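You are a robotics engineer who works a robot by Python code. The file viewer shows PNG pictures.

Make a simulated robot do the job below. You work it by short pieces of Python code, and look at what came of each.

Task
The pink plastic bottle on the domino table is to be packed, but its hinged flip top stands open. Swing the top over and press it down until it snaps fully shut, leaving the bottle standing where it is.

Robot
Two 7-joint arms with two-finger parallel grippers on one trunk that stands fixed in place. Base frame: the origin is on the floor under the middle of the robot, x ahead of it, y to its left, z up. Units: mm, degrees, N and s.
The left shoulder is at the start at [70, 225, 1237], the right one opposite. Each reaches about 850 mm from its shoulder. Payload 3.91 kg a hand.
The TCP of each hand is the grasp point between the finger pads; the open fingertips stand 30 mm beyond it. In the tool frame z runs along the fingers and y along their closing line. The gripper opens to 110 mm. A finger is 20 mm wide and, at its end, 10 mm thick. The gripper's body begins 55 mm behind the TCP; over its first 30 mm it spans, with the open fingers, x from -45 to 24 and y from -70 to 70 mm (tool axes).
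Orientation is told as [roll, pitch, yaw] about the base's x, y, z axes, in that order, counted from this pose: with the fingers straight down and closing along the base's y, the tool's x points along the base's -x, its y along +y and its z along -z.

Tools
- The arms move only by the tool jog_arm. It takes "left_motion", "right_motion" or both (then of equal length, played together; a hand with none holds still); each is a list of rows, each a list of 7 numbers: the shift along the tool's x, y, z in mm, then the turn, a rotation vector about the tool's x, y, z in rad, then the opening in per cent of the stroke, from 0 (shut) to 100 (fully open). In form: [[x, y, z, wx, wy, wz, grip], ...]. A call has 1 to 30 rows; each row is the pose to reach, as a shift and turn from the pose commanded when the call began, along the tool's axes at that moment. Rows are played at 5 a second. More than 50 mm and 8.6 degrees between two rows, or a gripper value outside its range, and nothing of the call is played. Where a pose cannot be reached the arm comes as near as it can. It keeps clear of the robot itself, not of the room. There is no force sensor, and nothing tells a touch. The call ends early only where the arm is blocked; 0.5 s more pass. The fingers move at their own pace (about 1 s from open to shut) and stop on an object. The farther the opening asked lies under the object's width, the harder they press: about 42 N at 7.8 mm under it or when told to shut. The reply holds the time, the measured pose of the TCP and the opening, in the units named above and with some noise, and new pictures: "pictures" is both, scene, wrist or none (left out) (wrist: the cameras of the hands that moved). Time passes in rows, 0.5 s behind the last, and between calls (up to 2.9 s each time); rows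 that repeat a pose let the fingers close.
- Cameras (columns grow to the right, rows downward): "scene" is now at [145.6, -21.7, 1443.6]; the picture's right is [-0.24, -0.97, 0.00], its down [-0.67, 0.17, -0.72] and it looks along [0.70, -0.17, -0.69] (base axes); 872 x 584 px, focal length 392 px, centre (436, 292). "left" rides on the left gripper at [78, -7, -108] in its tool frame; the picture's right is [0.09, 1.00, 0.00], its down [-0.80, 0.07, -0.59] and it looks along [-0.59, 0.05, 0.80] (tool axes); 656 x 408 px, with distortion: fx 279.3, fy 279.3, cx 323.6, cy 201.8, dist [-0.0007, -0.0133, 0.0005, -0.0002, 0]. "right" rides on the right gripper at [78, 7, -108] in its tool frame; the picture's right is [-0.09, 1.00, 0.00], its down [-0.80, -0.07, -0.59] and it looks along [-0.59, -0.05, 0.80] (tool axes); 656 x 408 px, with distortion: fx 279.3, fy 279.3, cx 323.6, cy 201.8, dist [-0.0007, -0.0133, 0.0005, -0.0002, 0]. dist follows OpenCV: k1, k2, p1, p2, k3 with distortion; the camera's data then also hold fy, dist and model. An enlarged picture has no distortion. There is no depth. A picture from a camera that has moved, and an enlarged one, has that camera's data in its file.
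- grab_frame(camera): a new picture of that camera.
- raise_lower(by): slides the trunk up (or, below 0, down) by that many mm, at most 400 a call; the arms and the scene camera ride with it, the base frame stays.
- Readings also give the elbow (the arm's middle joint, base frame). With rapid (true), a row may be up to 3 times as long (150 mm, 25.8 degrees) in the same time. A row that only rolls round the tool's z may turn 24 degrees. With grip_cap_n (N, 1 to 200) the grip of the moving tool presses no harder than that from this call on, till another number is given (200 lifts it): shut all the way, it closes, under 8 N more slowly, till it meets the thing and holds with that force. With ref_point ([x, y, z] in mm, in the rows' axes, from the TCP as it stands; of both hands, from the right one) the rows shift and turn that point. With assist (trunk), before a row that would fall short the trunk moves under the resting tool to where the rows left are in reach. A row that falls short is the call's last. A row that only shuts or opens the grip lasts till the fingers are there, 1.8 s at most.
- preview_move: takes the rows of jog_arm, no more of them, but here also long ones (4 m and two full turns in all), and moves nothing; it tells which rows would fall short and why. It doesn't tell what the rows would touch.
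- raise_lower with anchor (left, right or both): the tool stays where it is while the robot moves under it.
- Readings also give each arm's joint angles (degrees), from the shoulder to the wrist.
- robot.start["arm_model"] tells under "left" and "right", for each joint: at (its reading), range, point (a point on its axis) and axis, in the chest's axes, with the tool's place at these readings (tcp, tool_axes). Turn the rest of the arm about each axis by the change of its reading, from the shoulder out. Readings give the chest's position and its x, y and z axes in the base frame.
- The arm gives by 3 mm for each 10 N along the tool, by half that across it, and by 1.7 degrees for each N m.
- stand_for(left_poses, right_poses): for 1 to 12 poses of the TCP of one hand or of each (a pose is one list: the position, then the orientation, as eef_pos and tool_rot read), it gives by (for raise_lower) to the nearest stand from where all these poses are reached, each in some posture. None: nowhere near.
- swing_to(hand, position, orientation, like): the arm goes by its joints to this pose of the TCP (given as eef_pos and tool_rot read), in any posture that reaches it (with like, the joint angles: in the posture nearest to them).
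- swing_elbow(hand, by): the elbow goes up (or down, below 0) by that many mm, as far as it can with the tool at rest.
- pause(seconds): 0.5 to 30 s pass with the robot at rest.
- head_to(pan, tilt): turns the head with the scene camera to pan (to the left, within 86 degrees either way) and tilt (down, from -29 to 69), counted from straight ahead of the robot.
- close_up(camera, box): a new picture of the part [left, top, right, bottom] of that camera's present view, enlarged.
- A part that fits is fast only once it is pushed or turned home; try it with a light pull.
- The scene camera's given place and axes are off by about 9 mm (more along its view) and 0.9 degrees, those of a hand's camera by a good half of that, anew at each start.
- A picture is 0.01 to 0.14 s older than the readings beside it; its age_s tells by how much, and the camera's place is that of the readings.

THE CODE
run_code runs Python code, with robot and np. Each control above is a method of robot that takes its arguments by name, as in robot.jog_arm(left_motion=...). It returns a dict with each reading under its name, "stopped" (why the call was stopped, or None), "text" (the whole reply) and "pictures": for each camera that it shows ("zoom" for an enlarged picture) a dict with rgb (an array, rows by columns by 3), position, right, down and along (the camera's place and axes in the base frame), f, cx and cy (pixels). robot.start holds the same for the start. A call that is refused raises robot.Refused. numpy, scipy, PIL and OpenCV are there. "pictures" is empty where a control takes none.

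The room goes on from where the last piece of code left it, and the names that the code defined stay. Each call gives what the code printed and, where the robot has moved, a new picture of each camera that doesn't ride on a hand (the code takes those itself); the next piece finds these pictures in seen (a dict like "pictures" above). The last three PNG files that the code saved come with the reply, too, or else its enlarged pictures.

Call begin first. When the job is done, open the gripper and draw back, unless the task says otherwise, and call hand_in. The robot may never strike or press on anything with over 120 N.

Request:
begin()

```text
The code runs in /workdir/runs/start0.
t: 0.0
left_eef_pos: [542.6, 288.2, 1215.5]
left_tool_rot: [-0.1, 0.0, -0.1]
left_gripper_width: 110.1
left_joint angles: [145.3, 24.6, -144.6, 75.0, -83.8, 52.1, 118.6]
left_elbow: [241.2, 340.0, 1453.3]
right_eef_pos: [549.1, -220.4, 1215.4]
right_tool_rot: [0.0, -0.1, -0.1]
right_gripper_width: 110.0
right_joint angles: [142.3, 19.3, -137.7, 74.2, -83.7, 52.4, 126.5]
right_elbow: [257.1, -308.4, 1455.9]
trunk travel left (down, up): [-732.0, 208.0]
chest position: [6.1, -0.1, 1237.1]
chest axes: [[1.0, -0.0002, -0.0045], [0.0002, 1.0, -0.0003], [0.0045, 0.0003, 1.0]]
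head pan, tilt: [-13.9, 43.6]
at 0 s; pictures: scene
```

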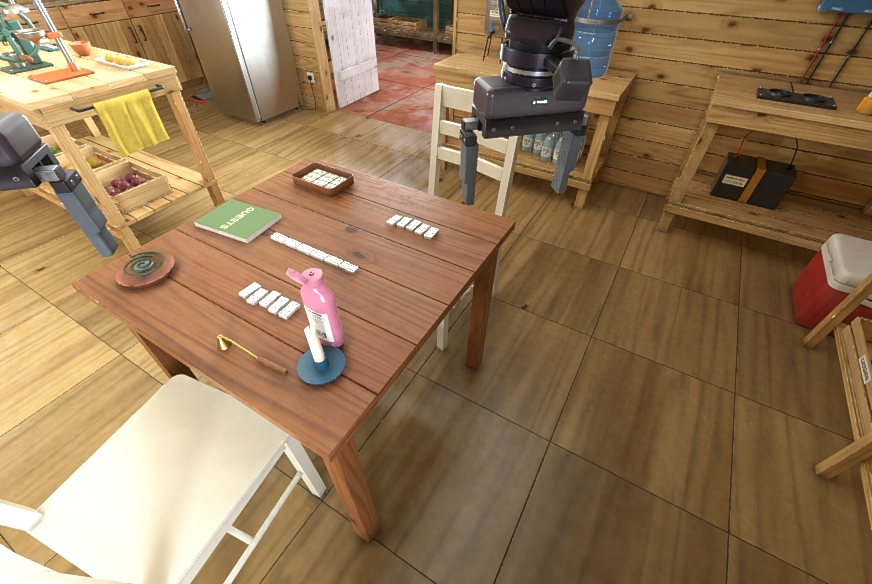

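```python
print(robot.start.keys())
print(robot.start['arm_model'])
r=robot.close_up(camera='scene',box=[260,240,380,400])
z=r['pictures']['zoom']
print({k:v for k,v in z.items() if k!='rgb'}, z['rgb'].shape)
s=robot.start['pictures']['scene']
print({k:v for k,v in s.items() if k!='rgb'})
r=robot.close_up(camera='scene',box=[275,255,345,305])
```

```text
dict_keys(['stopped', 'text', 't', 'left_eef_pos', 'left_tool_rot', 'left_gripper_width', 'left_joint angles', 'left_elbow', 'right_eef_pos', 'right_tool_rot', 'right_gripper_width', 'right_joint angles', 'right_elbow', 'trunk travel left (down, up)', 'chest position', 'chest axes', 'head pan, tilt', 'pictures', 'arm_model'])
{'left': {'at': [145.28, 24.64, -144.59, 75.0, -83.78, 52.11, 118.56], 'range': [[-66.0, 170.0], [-23.0, 147.0], [-147.0, 147.0], [2.0, 144.0], [-84.0, 84.0], [-115.0, 115.0], [-172.0, 172.0]], 'point': [[64.4, 154.7, 0.5], [64.4, 224.7, 0.5], [110.7, 262.2, 68.0], [234.9, 339.2, 220.2], [501.2, 235.7, 219.1], [529.9, 287.7, 173.3], [530.4, 287.7, 118.3]], 'axis': [[0.0, -1.0, -0.0003], [-0.8245, -0.0001, 0.5658], [-0.5143, -0.4167, -0.7496], [0.2855, 0.741, -0.6078], [-0.2875, -0.5388, -0.7918], [-0.8779, 0.4787, -0.007], [-0.0083, -0.0004, 1.0]], 'slides': [False, False, False, False, False, False, False], 'tcp': [531.5, 287.8, -16.6], 'tool_axes': [[-1.0, 0.0007, -0.0083], [0.0007, 1.0, 0.0004], [0.0083, 0.0004, -1.0]]}, 'right': {'at': [142.32, 19.28, -137.73, 74.24, -83.75, 52.43, 126.51], 'range': [[-66.0, 170.0], [-23.0, 147.0], [-147.0, 147.0], [2.0, 144.0], [-84.0, 84.0], [-115.0, 115.0], [-172.0, 172.0]], 'point': [[64.4, -155.3, 0.4], [64.4, -225.3, 0.4], [116.0, -255.1, 67.9], [250.9, -311.7, 219.9], [500.7, -172.9, 218.9], [536.4, -220.7, 173.5], [536.8, -220.8, 118.5]], 'axis': [[0.0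, -1.0, -0.0003], [0.7942, 0.0002, -0.6076], [0.5736, -0.3303, 0.7496], [-0.3858, 0.6984, 0.6029], [0.3557, -0.4904, 0.7956], [0.8042, 0.5943, 0.0068], [0.0084, 0.0, -1.0]], 'slides': [False, False, False, False, False, False, False], 'tcp': [538.0, -220.8, -16.5], 'tool_axes': [[-1.0, 0.0009, -0.0084], [0.0009, 1.0, 0.0], [0.0084, 0.0, -1.0]]}}
{'position': array([ 145.6,  -21.7, 1443.6]), 'right': array([-0.2407, -0.9706,  0.0013]), 'down': array([-0.6723,  0.1657, -0.7215]), 'along': array([ 0.7001, -0.1746, -0.6924]), 'f': 1432.0, 'cx': 859.4, 'cy': 189.8, 'age_s': 0.112} (584, 872, 3)
{'position': array([ 145.6,  -21.7, 1443.6]), 'right': array([-0.2407, -0.9706,  0.0013]), 'down': array([-0.6723,  0.1657, -0.7215]), 'along': array([ 0.7001, -0.1746, -0.6924]), 'f': 392.3, 'cx': 436.0, 'cy': 292.0, 'age_s': 0.112}
at 0 s; pictures: 002_zoom.png, 003_zoom.png
```

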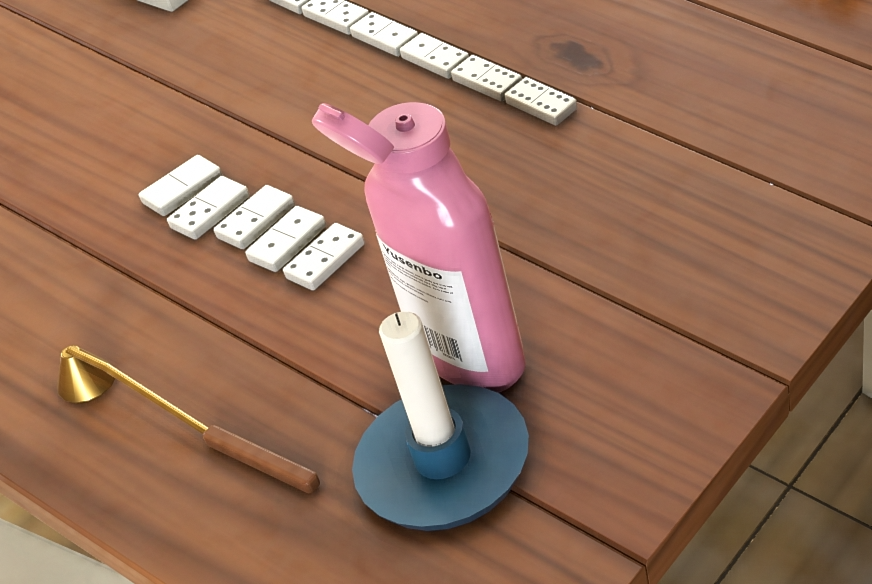

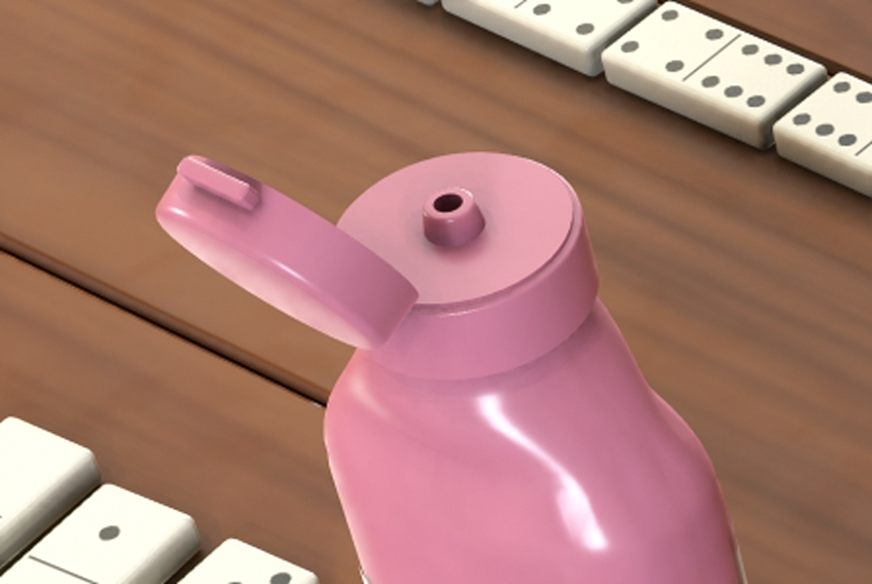

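```python
from PIL import Image
import cv2
from scipy.spatial.transform import Rotation as Ro
def info(p): return {k:v for k,v in p.items() if k!='rgb'}
def save(p,n): Image.fromarray(p['rgb']).save(n)
def ray(p,u,v):
    if 'dist' in p and p.get('dist') is not None:
        K=np.array([[p['f'],0,p['cx']],[0,p.get('fy',p['f']),p['cy']],[0,0,1]])
        x,y=cv2.undistortPoints(np.array([[[u,v]]],float),K,np.array(p['dist'],float))[0,0]
    else: x,y=(u-p['cx'])/p['f'],(v-p['cy'])/p['f']
    d=np.array(p['along'])+x*np.array(p['right'])+y*np.array(p['down'])
    return np.array(p['position'],float),d/np.linalg.norm(d)
def atz(p,u,v,z):
    o,d=ray(p,u,v); return o+d*(z-o[2])/d[2]
def tri(rays):
    A=np.zeros((3,3));b=np.zeros(3)
    for o,d in rays:
        M=np.eye(3)-np.outer(d,d);A+=M;b+=M@o
    x=np.linalg.solve(A,b)
    return x,[round(float(np.linalg.norm(np.cross(x-o,d))),1) for o,d in rays]
def proj(p,X):
    q=np.array(X,float)-p['position'];zz=q@p['along']
    return np.array([p['cx']+p['f']*(q@p['right'])/zz,p['cy']+p['f']*(q@p['down'])/zz])
S0=s; Z0=z; Z1=r['pictures']['zoom']
L0=robot.grab_frame(camera='left')['pictures']['left']; R0=robot.grab_frame(camera='right')['pictures']['right']
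save(L0,'L0.png');save(R0,'R0.png');print(info(L0),info(R0))
for zz in (700,750,900,950): print(zz,atz(Z1,448,203,zz),atz(Z0,470,385,zz))
```

```text
{'position': array([ 465.2,  282.7, 1323.2]), 'right': array([-8.750e-02,  9.962e-01, -7.000e-04]), 'down': array([0.8015, 0.0708, 0.5939]), 'along': array([ 0.5916,  0.0514, -0.8046]), 'f': 279.3, 'cx': 323.6, 'cy': 201.8, 'fy': 279.3, 'dist': array([-0.0007, -0.0133,  0.0005, -0.0002,  0.    ]), 'model': 'radial', 'age_s': 0.112} {'position': array([ 470.6, -212. , 1323.6]), 'right': array([ 9.030e-02,  9.959e-01, -6.000e-04]), 'down': array([ 0.801 , -0.0723,  0.5943]), 'along': array([ 0.5918, -0.0542, -0.8042]), 'f': 279.3, 'cx': 323.6, 'cy': 201.8, 'fy': 279.3, 'dist': array([-0.0007, -0.0133,  0.0005, -0.0002,  0.    ]), 'model': 'radial', 'age_s': 0.113}
700 [1063.20617983  121.30556116  700.        ] [779.04365638  83.49932456 700.        ]
750 [1001.50592567  111.68980261  750.        ] [736.4506187   76.42567444 750.        ]
900 [816.4051632   82.84252696 900.        ] [608.67150566  55.20472409 900.        ]
950 [754.70490904  73.22676841 950.        ] [566.07846798  48.13107397 950.        ]
at 0 s; pictures: L0.png, R0.png
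```

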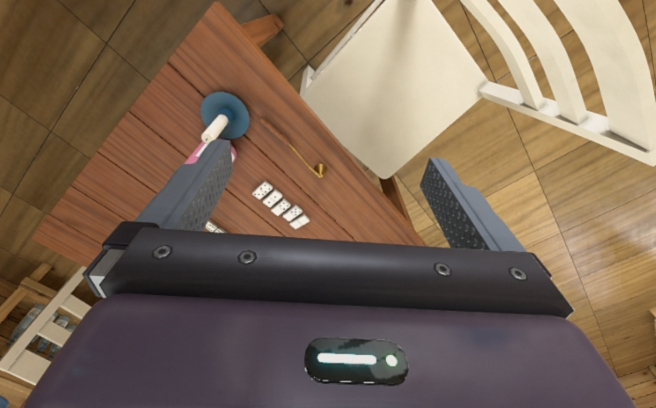

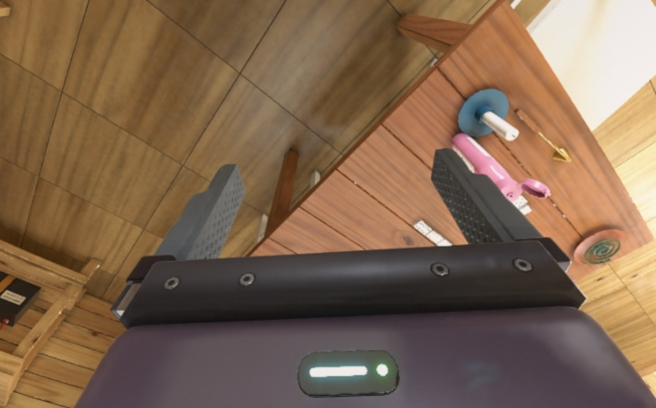

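```python
RZ=robot.close_up(camera='right',box=[440,80,590,230])['pictures']['zoom']
LZ=robot.close_up(camera='left',box=[180,80,340,240])['pictures']['zoom']
print(info(RZ),info(LZ))
```

```text
{'position': array([ 470.6, -212. , 1323.6]), 'right': array([ 9.030e-02,  9.959e-01, -6.000e-04]), 'down': array([ 0.801 , -0.0723,  0.5943]), 'along': array([ 0.5918, -0.0542, -0.8042]), 'f': 752.5, 'cx': -195.0, 'cy': 334.9, 'age_s': 0.113} {'position': array([ 465.2,  282.7, 1323.2]), 'right': array([-8.750e-02,  9.962e-01, -7.000e-04]), 'down': array([0.8015, 0.0708, 0.5939]), 'along': array([ 0.5916,  0.0514, -0.8046]), 'f': 716.1, 'cx': 491.5, 'cy': 313.5, 'age_s': 0.112}
at 0 s; pictures: 006_zoom.png, 007_zoom.png
```

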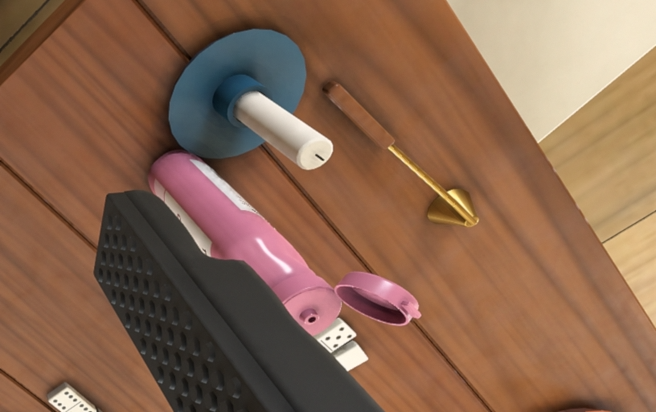

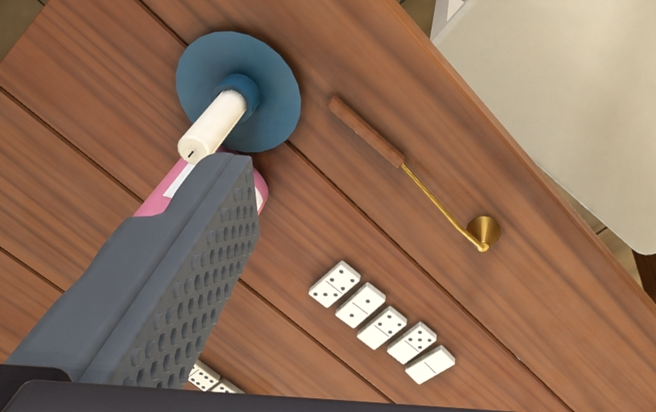

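```python
print('wick',tri([ray(Z0,399,321),ray(RZ,318,155),ray(LZ,192,153)]))
print('snuf',tri([ray(Z0,71,351),ray(RZ,474,221),ray(LZ,483,248)]))
print('handle',tri([ray(Z0,316,484),ray(RZ,327,88),ray(LZ,334,100)]))
print('nozzle',tri([ray(Z1,448,203),ray(RZ,311,319)]))
print('tab',tri([ray(Z1,215,175),ray(RZ,416,311)]))
print('hinge',tri([ray(Z1,385,300),ray(RZ,336,290)]))
print('dom',tri([ray(Z0,325,256),ray(LZ,335,283)]))
```

```text
wick (array([688.59943922,  95.54098033, 867.23698898]), [1.5, 4.2, 4.8])
snuf (array([803.76874352, 305.22523246, 771.8119438 ]), [2.0, 5.6, 4.6])
handle (array([691.78371137, 169.88441913, 741.53788991]), [1.5, 6.5, 5.8])
nozzle (array([766.61695568,  75.44251841, 941.55411763]), [1.0, 1.0])
tab (array([737.16456505, 103.64936846, 978.42503986]), [1.4, 1.4])
hinge (array([748.41563967,  86.58566111, 938.0828599 ]), [1.0, 1.0])
dom (array([864.03721232, 164.82986134, 753.04056626]), [2.5, 2.5])
at 0 s; pictures: none, as the robot has not moved
```

```python
from scipy.optimize import least_squares
AM=robot.start['arm_model']
RB=np.diag([-1.,1,-1])
def rpy2R(a): return Ro.from_euler('xyz',a,degrees=True).as_matrix()@RB
def R2rpy(R): return Ro.from_matrix(R@RB).as_euler('xyz',degrees=True)
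def fk(h,q,full=False):
    m=AM[h];R=np.eye(3);t=np.zeros(3);pts=[]
    for i in range(7):
        a=np.array(m['axis'][i]);a=a/np.linalg.norm(a);p=np.array(m['point'][i])
        pts.append(R@p+t)
        Ri=Ro.from_rotvec(a*np.radians(q[i]-m['at'][i])).as_matrix()
        t=R@(p-Ri@p)+t;R=R@Ri
    P=R@np.array(m['tcp'])+t;RR=R@np.array(m['tool_axes']).T
    return (P,RR,pts) if full else (P,RR)
CH=np.array(robot.start['chest position']);CA=np.array(robot.start['chest axes']).T
def ik(h,P,R,dz=0,q0=None,n=6,seed=0):
    m=AM[h];rg=np.array(m['range']);rs=np.random.RandomState(seed)
    Pc=CA.T@(np.array(P)-CH-[0,0,dz]);Rc=CA.T@R
    def f(q):
        p,r=fk(h,q);return np.r_[p-Pc,200*Ro.from_matrix(r@Rc.T).as_rotvec()]
    best=None
    for k in range(n):
        x0=np.clip(q0 if q0 is not None else m['at'],rg[:,0]+1,rg[:,1]-1) if k==0 else rs.uniform(rg[:,0],rg[:,1])
        s=least_squares(f,x0,bounds=(rg[:,0],rg[:,1]),max_nfev=60)
        e=np.linalg.norm(s.fun)
        if best is None or e<best[0]: best=(e,s.x)
        if e<0.5:break
    return best
def mkR(az,tilt,roll=0):
    # fingers point toward azimuth az, tilted from straight down by tilt; roll about the tool z
    return Ro.from_euler('z',az,degrees=True).as_matrix()@Ro.from_euler('y',-tilt,degrees=True).as_matrix()@RB@Ro.from_euler('z',roll,degrees=True).as_matrix()
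print(mkR(0,45).round(2))
for h,P,lst in [('left',[767,75,975],[(-12,0),(-12,20),(-12,30),(-12,45),(-12,60),(-40,30),(-40,45),(-40,60),(-40,90)]),('right',[767,75,860],[(25,90),(25,70),(25,50),(40,90),(40,70),(50,90),(50,70),(50,50)])]:
  for az,t in lst:
    R=mkR(az,t)
    try: a=robot.stand_for(**{h+'_poses':[list(P)+list(R2rpy(R))]})['text']
    except Exception as e: a=str(e)
    print(h,az,t,a)
```

```text
[[-0.71  0.    0.71]
 [ 0.    1.    0.  ]
 [-0.71  0.   -0.71]]
left -12 0 by: None
left -12 20 by: None
left -12 30 by: -100.0
left -12 45 by: -100.0
left -12 60 by: -100.0
left -40 30 by: None
left -40 45 by: -100.0
left -40 60 by: -100.0
solution.py:74: UserWarning: Gimbal lock detected. Setting third angle to zero since it is not possible to uniquely determine all angles.
left -40 90 by: -200.0
right 25 90 by: -300.0
right 25 70 by: -300.0
right 25 50 by: -200.0
right 40 90 by: -300.0
right 40 70 by: -300.0
right 50 90 by: -300.0
right 50 70 by: -300.0
right 50 50 by: None
at 0 s; pictures: scene
```

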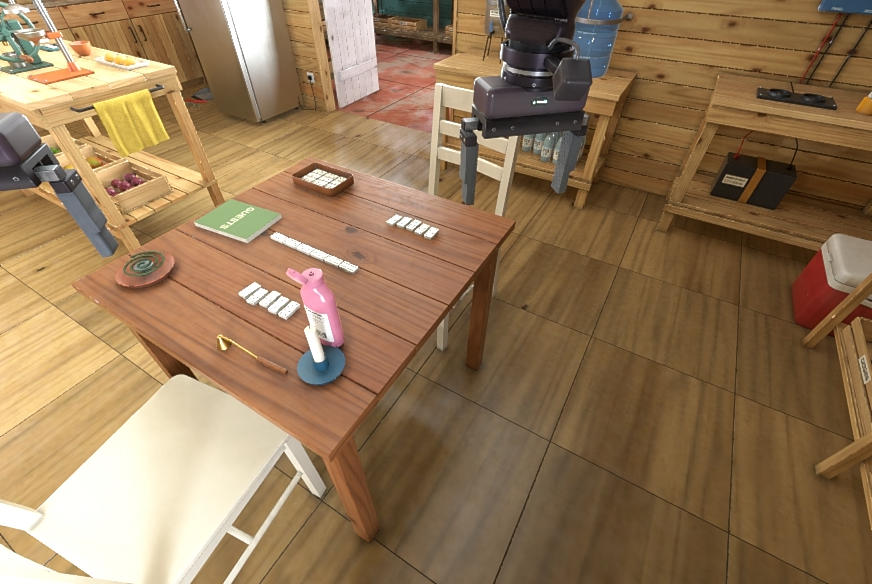

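```python
r=robot.head_to(pan=45,tilt=55);S1=r['pictures']['scene'];save(S1,'S1.png');print(info(S1))
```

```text
{'position': array([ 112.8,   56.7, 1426.7]), 'right': array([ 0.7068, -0.7074, -0.003 ]), 'down': array([-0.5814, -0.5785, -0.5721]), 'along': array([ 0.403 ,  0.4061, -0.8202]), 'f': 392.3, 'cx': 436.0, 'cy': 292.0, 'age_s': 0.139}
at 2 s; pictures: scene, S1.png
```

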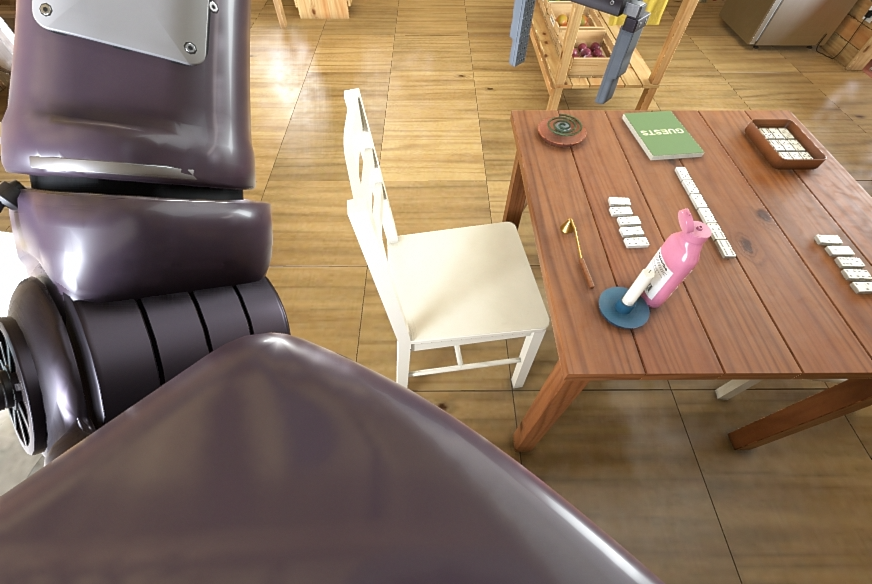

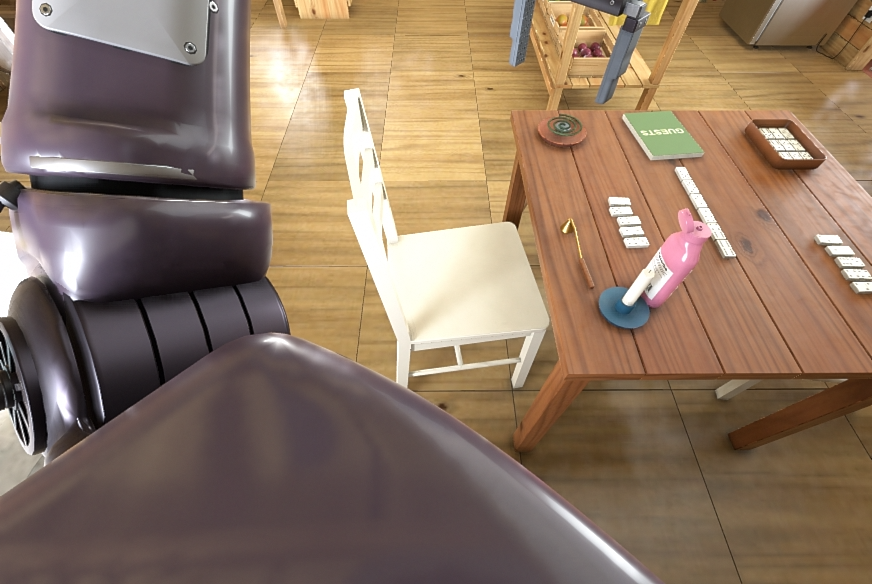

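```python
for zz in (850,900,950,1000): print(zz,atz(S1,355,205,zz),atz(S1,352,92,zz),atz(L0,654,157,zz))
print(tri([ray(S1,400,338),ray(S0,30,520)]))
print('table corners',atz(S1,567,376,740),atz(S1,512,111,740),atz(S0,331,456,740),atz(S0,514,224,740))
r=robot.head_to(pan=8,tilt=38);S2=r['pictures']['scene']
Z2=robot.close_up(camera='scene',box=[380,250,500,400])['pictures']['zoom'];print(info(Z2))
```

```text
850 [434.15738147 623.19903768 850.        ] [711.53636727 988.01566027 850.        ] [648.87662665 940.96507123 850.        ]
900 [406.2956352  574.08346306 900.        ] [659.62581003 907.27041488 900.        ] [629.46869907 871.41043564 900.        ]
950 [378.43388893 524.96788844 950.        ] [607.71525278 826.5251695  950.        ] [610.06077148 801.85580005 950.        ]
1000 [ 350.57214266  475.85231382 1000.        ] [ 555.80469554  745.77992411 1000.        ] [ 590.6528439   732.30116446 1000.        ]
(array([ 171.89409472,   85.84922357, 1330.81206416]), [33.1, 33.1])
table corners [487.20646785  90.17978631 740.        ] [1109.47593579  717.67502596  740.        ] [487.696229    87.58907308 740.        ] [1099.45491761 -513.41159024  740.        ]
{'position': array([ 152. ,   13.9, 1452.7]), 'right': array([ 1.403e-01, -9.901e-01, -3.000e-04]), 'down': array([-0.6134, -0.0866, -0.785 ]), 'along': array([ 0.7772,  0.1103, -0.6194]), 'f': 1527.4, 'cx': 420.4, 'cy': 163.5, 'age_s': 0.138}
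at 3 s; pictures: scene, 029_zoom.png
```

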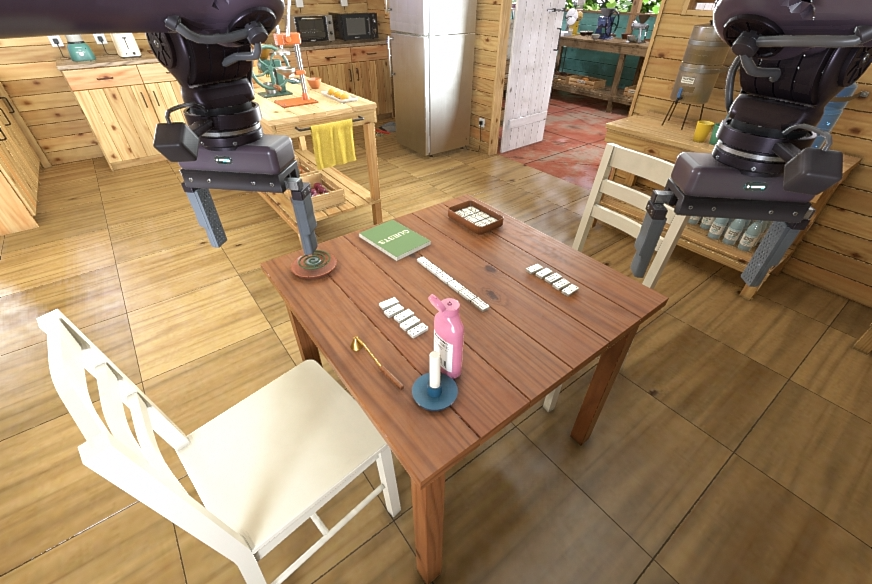

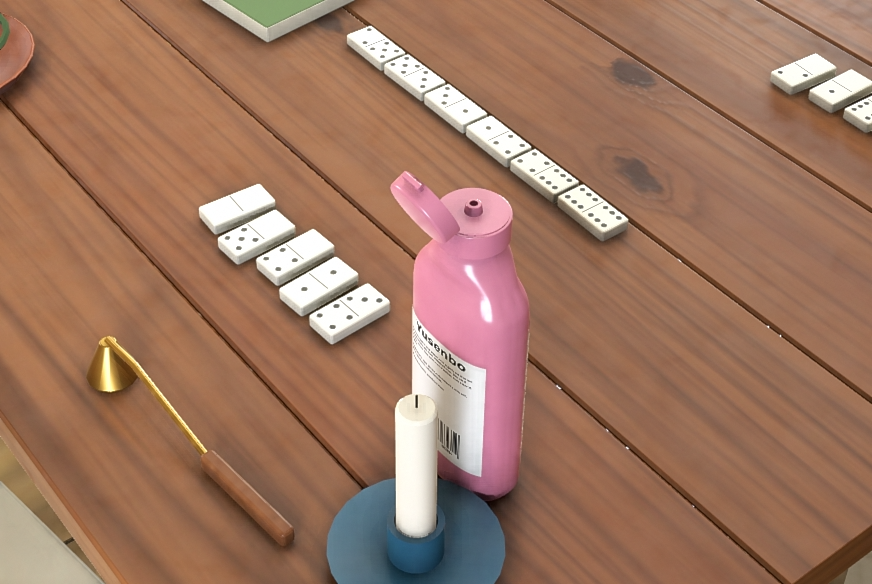

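```python
import warnings; warnings.filterwarnings('ignore')
ST={}
def upd(r):
    for k,v in r.items():
        if k not in('pictures','text'): ST[k]=v
    return r
def meas(h): return np.array(ST[h+'_eef_pos'],float),rpy2R(ST[h+'_tool_rot'])
def show():
    for h in('left','right'): print(h,ST[h+'_eef_pos'],ST[h+'_tool_rot'],ST[h+'_gripper_width'],'q',ST[h+'_joint angles'],'elbow',ST[h+'_elbow'])
    print('chest',ST['chest position'],'t',ST['t'],'stopped',ST.get('stopped'))
r=upd(robot.raise_lower(by=-220));print(r['text'])
CMD={h:meas(h) for h in('left','right')};GR={'left':100,'right':100}
def rows_to(h,wps,step=25,astep=6,grip=None):
    P0,R0_=CMD[h];rows=[];Pp,Rp=P0,R0_
    g=GR[h] if grip is None else grip
    for P,R in wps:
        P=np.array(P,float);R=Rp if R is None else R
        rv=Ro.from_matrix(Rp.T@R).as_rotvec()
        n=max(1,int(np.ceil(max(np.linalg.norm(P-Pp)/step,np.degrees(np.linalg.norm(rv))/astep)-1e-6)))
        for i in range(1,n+1):
            Pi=Pp+(P-Pp)*i/n;Ri=Rp@Ro.from_rotvec(rv*i/n).as_matrix()
            rows.append([float(x) for x in np.r_[R0_.T@(Pi-P0),Ro.from_matrix(R0_.T@Ri).as_rotvec(),g]])
        Pp,Rp=P,R
    return rows,(Pp,Rp),g
def prev(h,wps,**k):
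    rows,_,_=rows_to(h,wps,**k);r=robot.preview_move(**{h+'_motion':rows});print(len(rows),r['text']);return r
def go(h,wps,step=25,astep=6,grip=None,hold=0,pictures='none',**k):
    rows,end,g=rows_to(h,wps,step,astep,grip);rows+= [rows[-1]]*hold
    r=upd(robot.jog_arm(**{h+'_motion':rows},pictures=pictures,**k));GR[h]=g
    P,R=meas(h);e=P-end[0];ea=np.degrees(Ro.from_matrix(R@end[1].T).as_rotvec())
    if r['stopped']: print('STOPPED',r['text']);CMD[h]=(P,R)
    else: CMD[h]=end
    print(h,'at',P,'err',e.round(1),ea.round(1),'w',ST[h+'_gripper_width'],'chest',ST['chest position'])
    return r
B=np.array([767,75,0.])
Rr=mkR(40,65);Pr=B+[0,0,900]-150*Rr[:,2];print(Pr)
prev('right',[(Pr,Rr)])
Rl=mkR(-40,50);Pl=B+[0,0,950]-130*Rl[:,2];print(Pl)
prev('left',[(Pl,Rl)])
```

```text
t: 6.3
left_eef_pos: [541.3, 288.1, 996.7]
left_tool_rot: [-0.1, 0.1, -0.1]
left_gripper_width: 110.1
left_joint angles: [145.0, 24.8, -144.5, 75.0, -83.6, 51.9, 118.7]
left_elbow: [240.3, 341.1, 1236.9]
right_eef_pos: [548.2, -219.8, 996.4]
right_tool_rot: [-0.1, -0.1, -0.1]
right_gripper_width: 110.0
right_joint angles: [142.2, 19.4, -137.6, 74.4, -83.6, 52.2, 126.7]
right_elbow: [260.9, -312.8, 1236.5]
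trunk travel left (down, up): [-512.0, 428.0]
chest position: [4.1, 0.5, 1019.1]
chest axes: [[1.0, 0.0, -0.0042], [0.0, 1.0, -0.0003], [0.0042, 0.0003, 1.0]]
head pan, tilt: [8.1, 38.0]
[662.8591934  -12.38451241 963.39273926]
13 every row is in reach
[ 690.71286845  139.01250395 1033.56238926]
11 every row is in reach
at 6 s; pictures: scene
```

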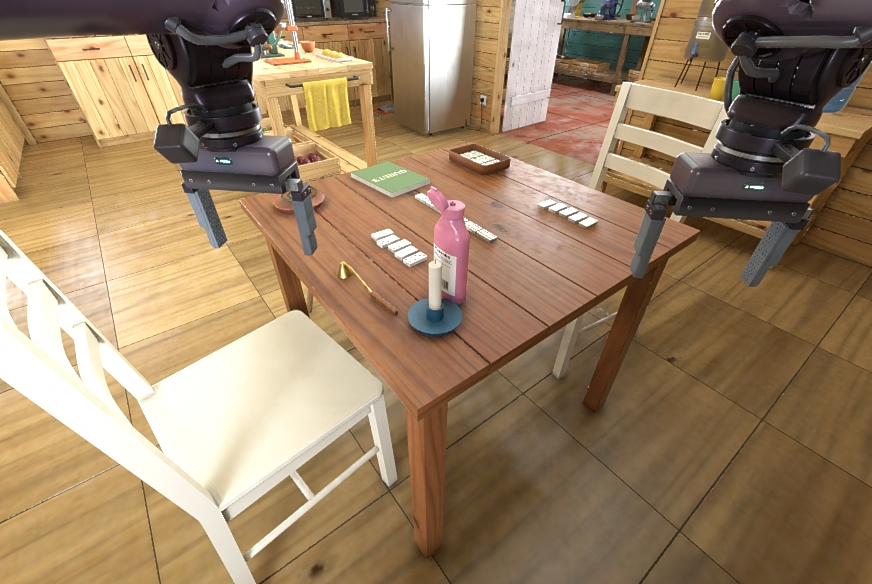

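```python
Z3=robot.close_up(camera='scene',box=[415,175,485,235])['pictures']['zoom'];save(Z3,'Z3.png')
r=go('right',[(Pr+[0,0,30],Rr)],hold=2,pictures='wrist');R1=r['pictures']['right'];save(R1,'R1.png');show();print(info(R1))
```

```text
right at [662.3 -11.1 992.3] err [-0.6  1.3 -1.1] [0.  0.2 0.1] w 110.0 chest [4.5, 1.3, 1017.6]
left [543.0, 288.6, 995.4] [-0.1, 0.1, -0.1] 110.1 q [145.1, 24.6, -144.6, 74.8, -83.8, 52.2, 118.4] elbow [242.7, 338.1, 1234.2]
right [662.3, -11.1, 992.3] [0.3, -64.9, 39.8] 110.0 q [124.6, 34.0, -120.8, 96.3, -17.0, -3.1, 121.5] elbow [288.5, -384.0, 1154.1]
chest [4.5, 1.3, 1017.6] t 10.4 stopped None
{'position': array([557.9, -90.9, 968.1]), 'right': array([-0.6137,  0.7852,  0.0828]), 'down': array([-0.1054, -0.1855,  0.977 ]), 'along': array([0.7824, 0.5908, 0.1966]), 'f': 279.3, 'cx': 323.6, 'cy': 201.8, 'fy': 279.3, 'dist': array([-0.0007, -0.0133,  0.0005, -0.0002,  0.    ]), 'model': 'radial', 'age_s': 0.112}
at 10 s; pictures: scene, Z3.png, R1.png
```

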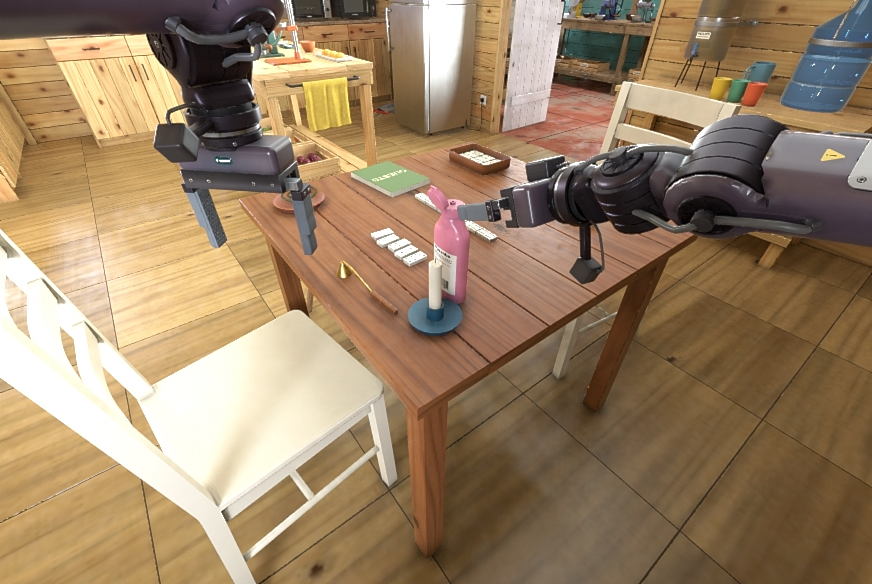

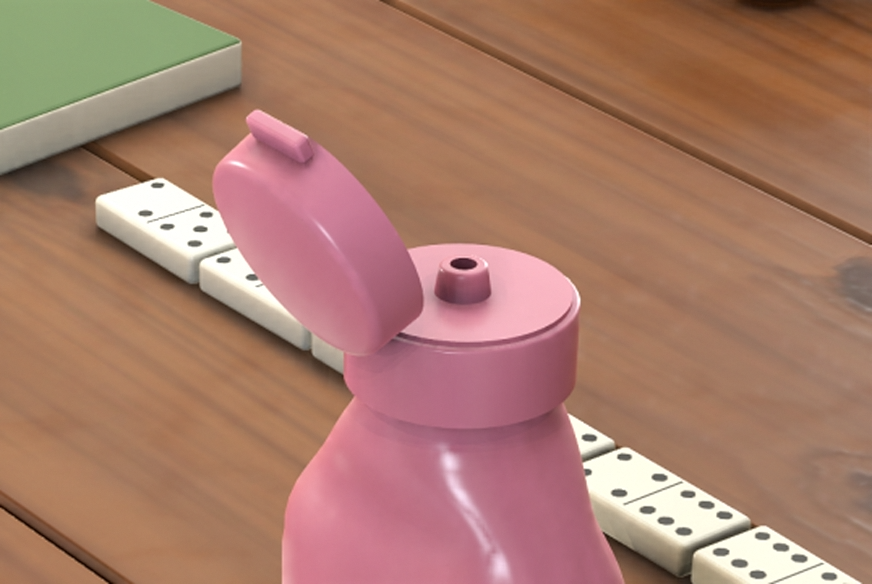

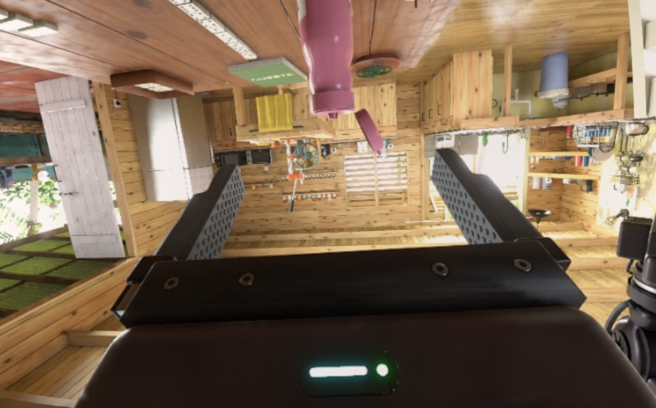

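```python
def zoom(cam,X,half,name=None):
    p=robot.grab_frame(camera=cam)['pictures'][cam];u,v=proj(p,X);H,W=p['rgb'].shape[:2]
    hw=half*W/H
    u=np.clip(u,hw,W-hw);v=np.clip(v,half,H-half)
    z=robot.close_up(camera=cam,box=[int(u-hw),int(v-half),int(u+hw),int(v+half)])['pictures']['zoom']
    if name: save(z,name)
    return z
RZ1=zoom('right',[762,80,945],45,'RZ1.png')
r=go('right',[(np.array([672,-5,925.]),Rr)],hold=2,pictures='wrist');R2=r['pictures']['right'];save(R2,'R2.png')
RZ2=zoom('right',[762,80,945],50,'RZ2.png')
```

```text
right at [671.   -6.4 924. ] err [-1.  -1.4 -1. ] [0.  0.2 0.1] w 110.0 chest [4.4, 1.4, 1017.6]
at 12 s; pictures: scene, RZ1.png, R2.png, RZ2.png
```

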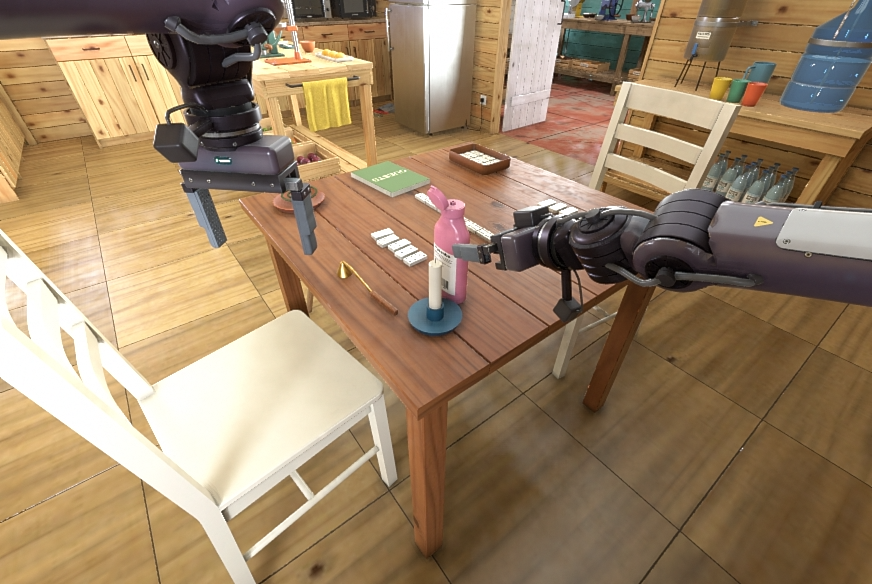

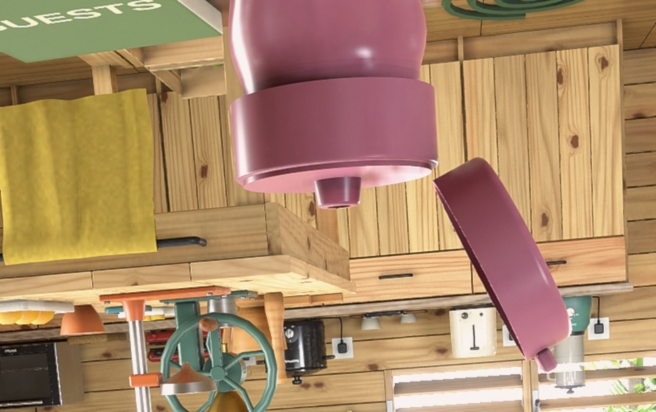

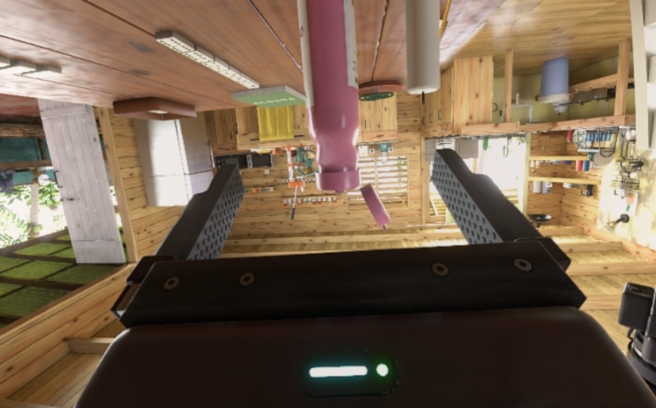

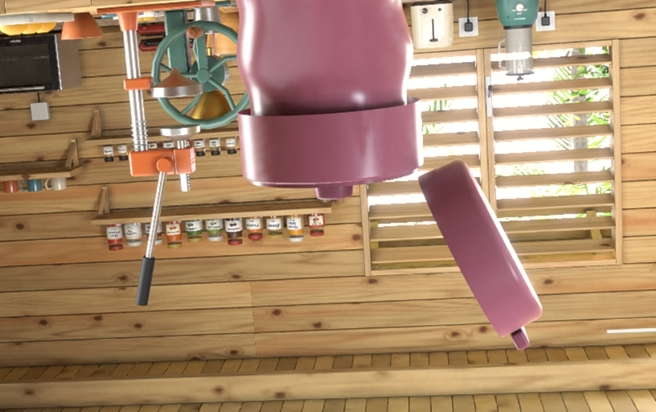

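```python
Rl=mkR(-45,50);Pl=np.array([690,150,1030.])
prev('left',[(Pl,Rl)])
r=go('left',[(Pl,Rl)],hold=2,pictures='wrist');L1=r['pictures']['left'];save(L1,'L1.png');show()
LZ1=zoom('left',[762,80,945],50,'LZ1.png')
```

```text
12 every row is in reach
left at [ 689.7  148.4 1028. ] err [-0.3 -1.6 -2. ] [0.2 0.2 0. ] w 110.1 chest [4.8, 1.5, 1017.8]
left [689.7, 148.4, 1028.0] [0.0, -49.7, -45.0] 110.1 q [127.4, 39.5, -117.2, 77.6, -38.2, 28.1, 103.3] elbow [267.6, 402.6, 1157.1]
right [671.2, -6.3, 923.9] [0.3, -64.9, 39.8] 110.0 q [116.8, 32.3, -123.2, 95.0, -10.4, -7.9, 117.2] elbow [307.1, -373.1, 1129.4]
chest [4.8, 1.5, 1017.8] t 15.5 stopped None
at 15 s; pictures: scene, L1.png, LZ1.png
```

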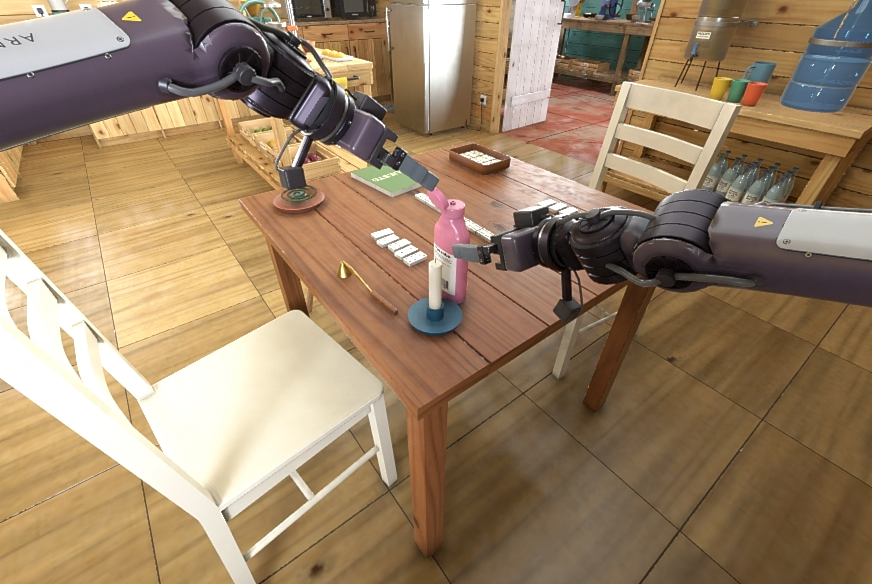

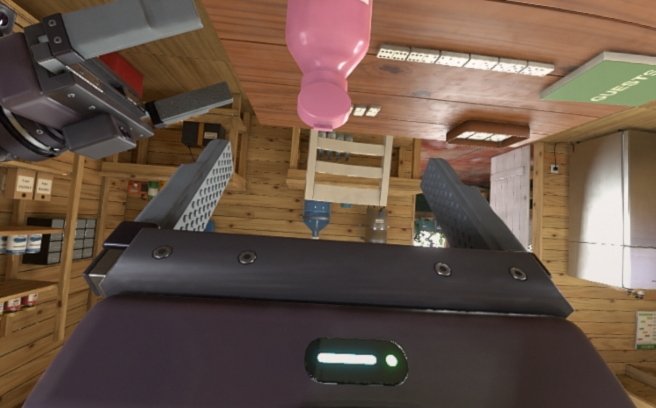

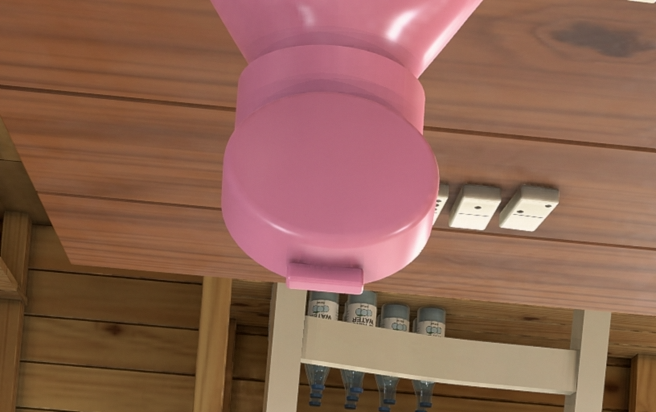

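```python
print('tab',tri([ray(LZ1,325,287),ray(RZ1,547,368),ray(RZ2,522,347)]))
print('nozzle',tri([ray(RZ1,339,205),ray(RZ2,334,195),ray(Z3,463,263),ray(RZ,311,319)]))
# vertical axis from the cap's silhouettes
def hray(p,u,v):
    o,d=ray(p,u,v);return o[:2],d[:2]/np.linalg.norm(d[:2])
def tri2(rs):
    A=np.zeros((2,2));b=np.zeros(2)
    for o,d in rs:
        M=np.eye(2)-np.outer(d,d);A+=M;b+=M@o
    return np.linalg.solve(A,b)
def mid(p,a,b):
    o,d1=hray(p,*a);o,d2=hray(p,*b);d=d1+d2;return o,d/np.linalg.norm(d),np.arccos(d1@d2)/2
ms=[mid(LZ1,(237,100),(425,105)),mid(RZ1,(232,150),(437,130)),mid(RZ2,(240,150),(422,135))]
C=tri2([m[:2] for m in ms]);print('axis',C,[np.linalg.norm(C-m[0])*np.sin(m[2]) for m in ms],[np.degrees(np.arctan2(m[1][1],m[1][0])) for m in ms])
m=mid(Z3,(345,350),(579,330));print('scene miss',np.cross(m[1],C-m[0]),np.linalg.norm(C-m[0])*np.sin(m[2]))
def onplane(p,u,v,P,n):
    o,d=ray(p,u,v);return o+d*((P-o)@n)/(d@n)
az=np.radians(40);W=np.array([np.cos(az),np.sin(az),0]);N=np.array([np.sin(az),-np.cos(az),0]);C3=np.r_[C,0]
def loc(X): return np.array([(X-C3)@N,(X-C3)@W,X[2]]).round(1)
for nm,p,pts in [('RZ1',RZ1,dict(hinge=(435,176),deckL=(237,184),deckR=(436,163),collarbot=(230,105),noz=(339,205),lidback=(482,158),lidtoptip=(570,330),lidrimtip=(528,358),tab=(547,370))),('RZ2',RZ2,dict(hinge=(420,174),deckL=(243,180),deckR=(422,167),collarbot=(238,113),lidback=(463,160),lidtoptip=(543,315),lidrimtip=(503,335),tab=(522,348))),('R2',R2,dict(bodyL=(299,10),bodyR=(353,10),shL=(310,130),shR=(360,130)))]:
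    for k,v in pts.items(): print(nm,k,loc(onplane(p,*v,C3,W)))
for k,v in dict(bodyL=(286,30),bodyR=(371,30),tL=(287,2),tR=(372,2)).items(): print('L1',k,loc(onplane(L1,*v,C3,N)))
print('wick',tri([ray(R2,424,98),ray(Z0,399,321),ray(RZ,318,155),ray(LZ,192,153)]),loc(np.array([688.6,95.5,867])))
```

```text
tab (array([731.15593671, 108.49738053, 978.79318809]), [2.7, 1.8, 0.9])
nozzle (array([760.77325923,  75.70506827, 944.34316221]), [4.2, 4.4, 4.0, 4.6])
axis [760.09691899  80.16694191] [np.float64(19.704804234334986), np.float64(20.502187544589717), np.float64(20.42968872787185)] [np.float64(-43.27623940030621), np.float64(40.28721803251546), np.float64(40.45159565969136)]
scene miss 8.554278079937532 20.42575554582041
RZ1 hinge [-19.9  -0.  940.9]
RZ1 deckL [ 19.9  -0.  939. ]
RZ1 deckR [-20.2   0.  938.4]
RZ1 collarbot [ 19.9  -0.  923.8]
RZ1 noz [-3.000e-01 -0.000e+00  9.448e+02]
RZ1 lidback [-29.4   0.  938.3]
RZ1 lidtoptip [-45.5  -0.  973.4]
RZ1 lidrimtip [-36.7  -0.  978.4]
RZ1 tab [-40.5  -0.  981.1]
RZ2 hinge [-19.3  -0.  938.7]
RZ2 deckL [ 20.7  -0.  937. ]
RZ2 deckR [-19.9  -0.  937.1]
RZ2 collarbot [ 20.5   0.  921.8]
RZ2 lidback [-29.1  -0.  936.2]
RZ2 lidtoptip [-45.7  -0.  973.6]
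RZ2 lidrimtip [-36.3  -0.  977.7]
RZ2 tab [-40.6  -0.  981.2]
R2 bodyL [ 22.3  -0.  787.8]
R2 bodyR [-21.8  -0.  792. ]
R2 shL [ 22.    0.  884.1]
R2 shR [-22.   -0.  887.8]
L1 bodyL [ -0.  -35.9 879.9]
L1 bodyR [ -0.   38.4 867.1]
L1 tL [  0.  -37.  854.6]
L1 tR [ -0.   37.9 840.5]
wick (array([685.60670059,  95.77438536, 870.8719179 ]), [3.4, 2.3, 5.6, 4.2]) [-57.7 -44.9 867. ]
at 15 s; pictures: none, as the robot has not moved
```

```python
az=np.radians(44);W=np.array([np.cos(az),np.sin(az),0]);N=np.array([np.sin(az),-np.cos(az),0]);UP=np.array([0,0,1.])
def glob(n,w,z): return C3+n*N+w*W+z*UP
def overlay(p,pts,name):
    im=p['rgb'].copy()
    for X in pts:
        u,v=proj(p,X);cv2.drawMarker(im,(int(round(u)),int(round(v))),(0,255,0),cv2.MARKER_CROSS,9,1)
    Image.fromarray(im).save(name)
for h in('left','right'):
    P,R=meas(h)
    z=robot.close_up(camera=h,box=[185,100,485,250])['pictures']['zoom']
    pts=[P+R@np.array([x,y,30]) for x in(-10,10) for y in(-55,55,-65,65)]
    overlay(z,pts,h+'_f.png');print(h,[proj(z,X).round() for X in pts])
Rg=mkR(44,65);Pg=glob(0,-10,878)
prev('right',[(Pg-100*Rg[:,2],Rg),(Pg,Rg)])
for t in(35,40,45,50):
    Rp=mkR(-46,t);tipo=Rp@np.array([10,0,30])
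    print(t);prev('left',[(glob(-60,0,965)-tipo,Rp),(glob(0,0,975)-tipo,Rp),(glob(12,0,930)-tipo,Rp)])
```

```text
left [array([ 85., 204.]), array([491., 234.]), array([ 46., 201.]), array([527., 237.]), array([ 75., 134.]), array([513., 170.]), array([ 33., 131.]), array([551., 173.])]
right [array([105., 239.]), array([513., 209.]), array([ 69., 242.]), array([551., 206.]), array([ 83., 174.]), array([522., 139.]), array([ 44., 177.]), array([564., 136.])]
5 every row is in reach
35
8 every row is in reach
40
7 every row is in reach
45
7 every row is in reach
50
7 every row is in reach
at 15 s; pictures: scene, left_f.png, right_f.png
```

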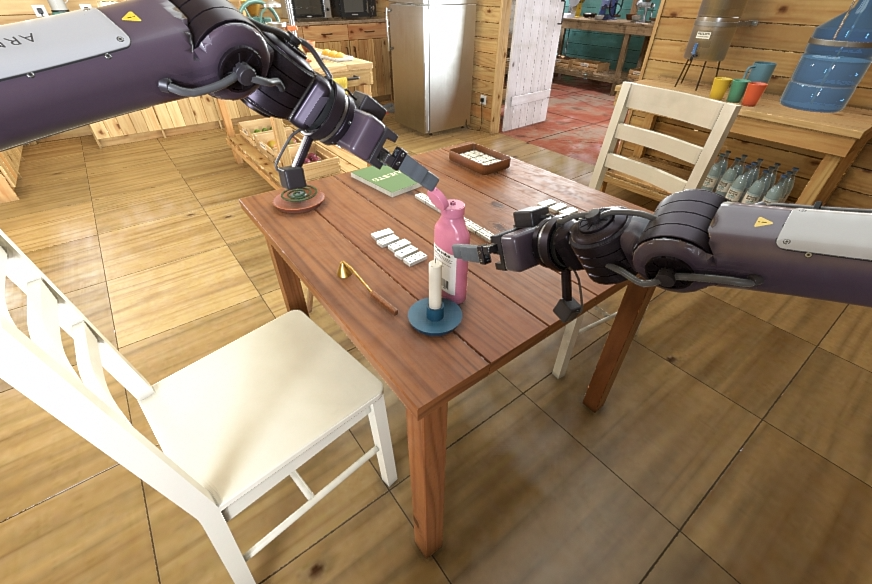

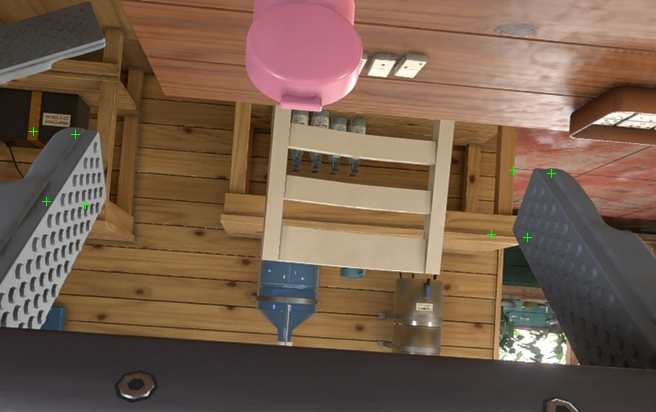

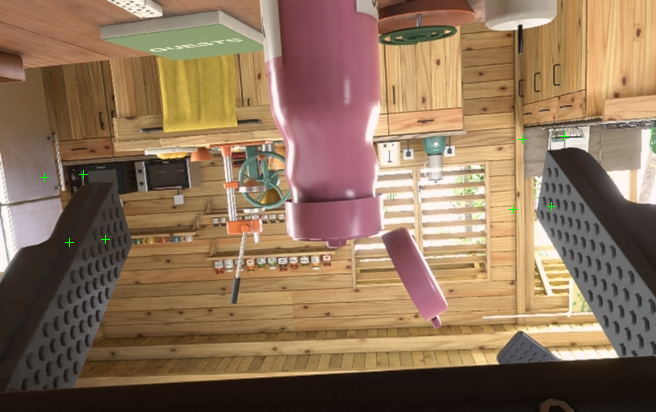

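```python
OFF={'left':(-5.6,0.5),'right':(-6.4,-1.7)}
def cor(p,h):
    q=dict(p);q['position']=np.array(p['position'])+OFF[h][0]*np.array(p['right'])+OFF[h][1]*np.array(p['down']);return q
ms=[mid(cor(LZ1,'left'),(237,100),(425,105)),mid(cor(RZ1,'right'),(232,150),(437,130)),mid(cor(RZ2,'right'),(240,150),(422,135))]
C=tri2([m[:2] for m in ms]);C3=np.r_[C,0];print('axis',C,[np.linalg.norm(C-m[0])*np.sin(m[2]) for m in ms])
t=tri([ray(cor(LZ1,'left'),325,287),ray(cor(RZ1,'right'),547,368),ray(cor(RZ2,'right'),522,347)]);print('tab',t,loc(t[0]))
t=tri([ray(cor(R2,'right'),424,98),ray(Z0,399,321),ray(cor(RZ,'right'),318,155),ray(cor(LZ,'left'),192,153)]);print('wick',t,loc(t[0]))
Pg=glob(0,-10,878)
r=go('right',[(Pg-75*Rg[:,2],Rg)],grip=66,hold=3,pictures='wrist');R3=cor(r['pictures']['right'],'right')
z=cor(robot.close_up(camera='right',box=[150,20,510,250])['pictures']['zoom'],'right')
overlay(z,[glob(n,0,zz) for n in(-21,0,21) for zz in(820,850,878,922,937)],'a.png')
```

```text
axis [760.42024602  72.23817792] [np.float64(20.169566084529595), np.float64(20.117657771743875), np.float64(20.031447541662306)]
tab (array([732.40385934, 100.20921914, 976.36311225]), [1.5, 1.8, 0.4]) [-3.960e+01 -7.000e-01  9.764e+02]
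wick (array([687.03165873,  91.81996761, 868.8967166 ]), [1.0, 2.0, 3.8, 3.1]) [-65.1 -39.2 868.9]
right at [704.2  17.  910.6] err [-0.1 -1.1  0.9] [-0.  -0.   0.1] w 72.7 chest [5.0, -1.2, 1016.3]
at 17 s; pictures: scene, a.png
```

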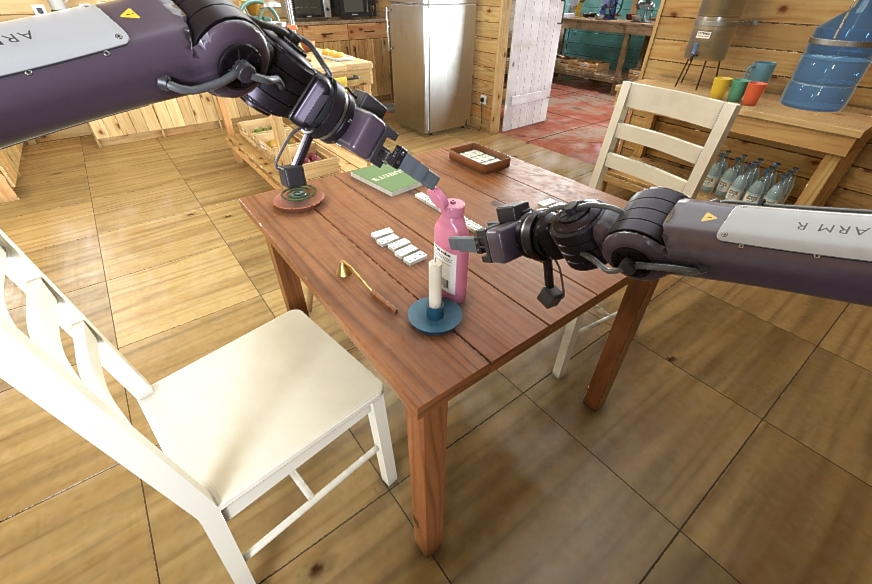

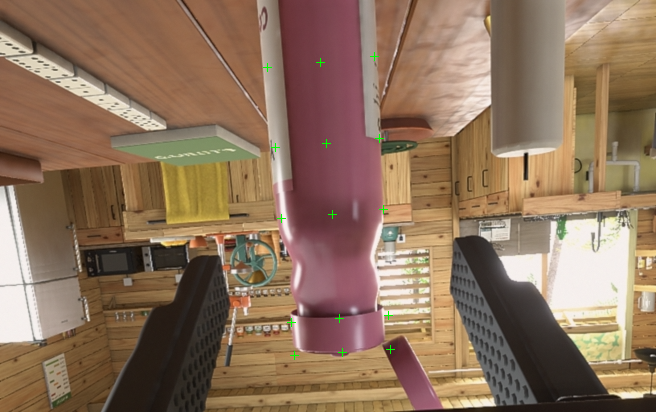

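```python
Pg=glob(0.3,-10,879)
r=go('right',[(Pg-30*Rg[:,2],Rg)],step=12,grip=60,hold=1,pictures='wrist');save(r['pictures']['right'],'a.png')
zoom('scene',glob(0,0,880),50,'b.png')
save(robot.grab_frame(camera='left')['pictures']['left'],'c.png')
```

```text
right at [732.2  44.3 891.9] err [-1.7 -1.9  0.2] [-0.1  0.2 -0. ] w 66.0 chest [5.0, -1.1, 1016.4]
at 19 s; pictures: scene, a.png, b.png, c.png
```

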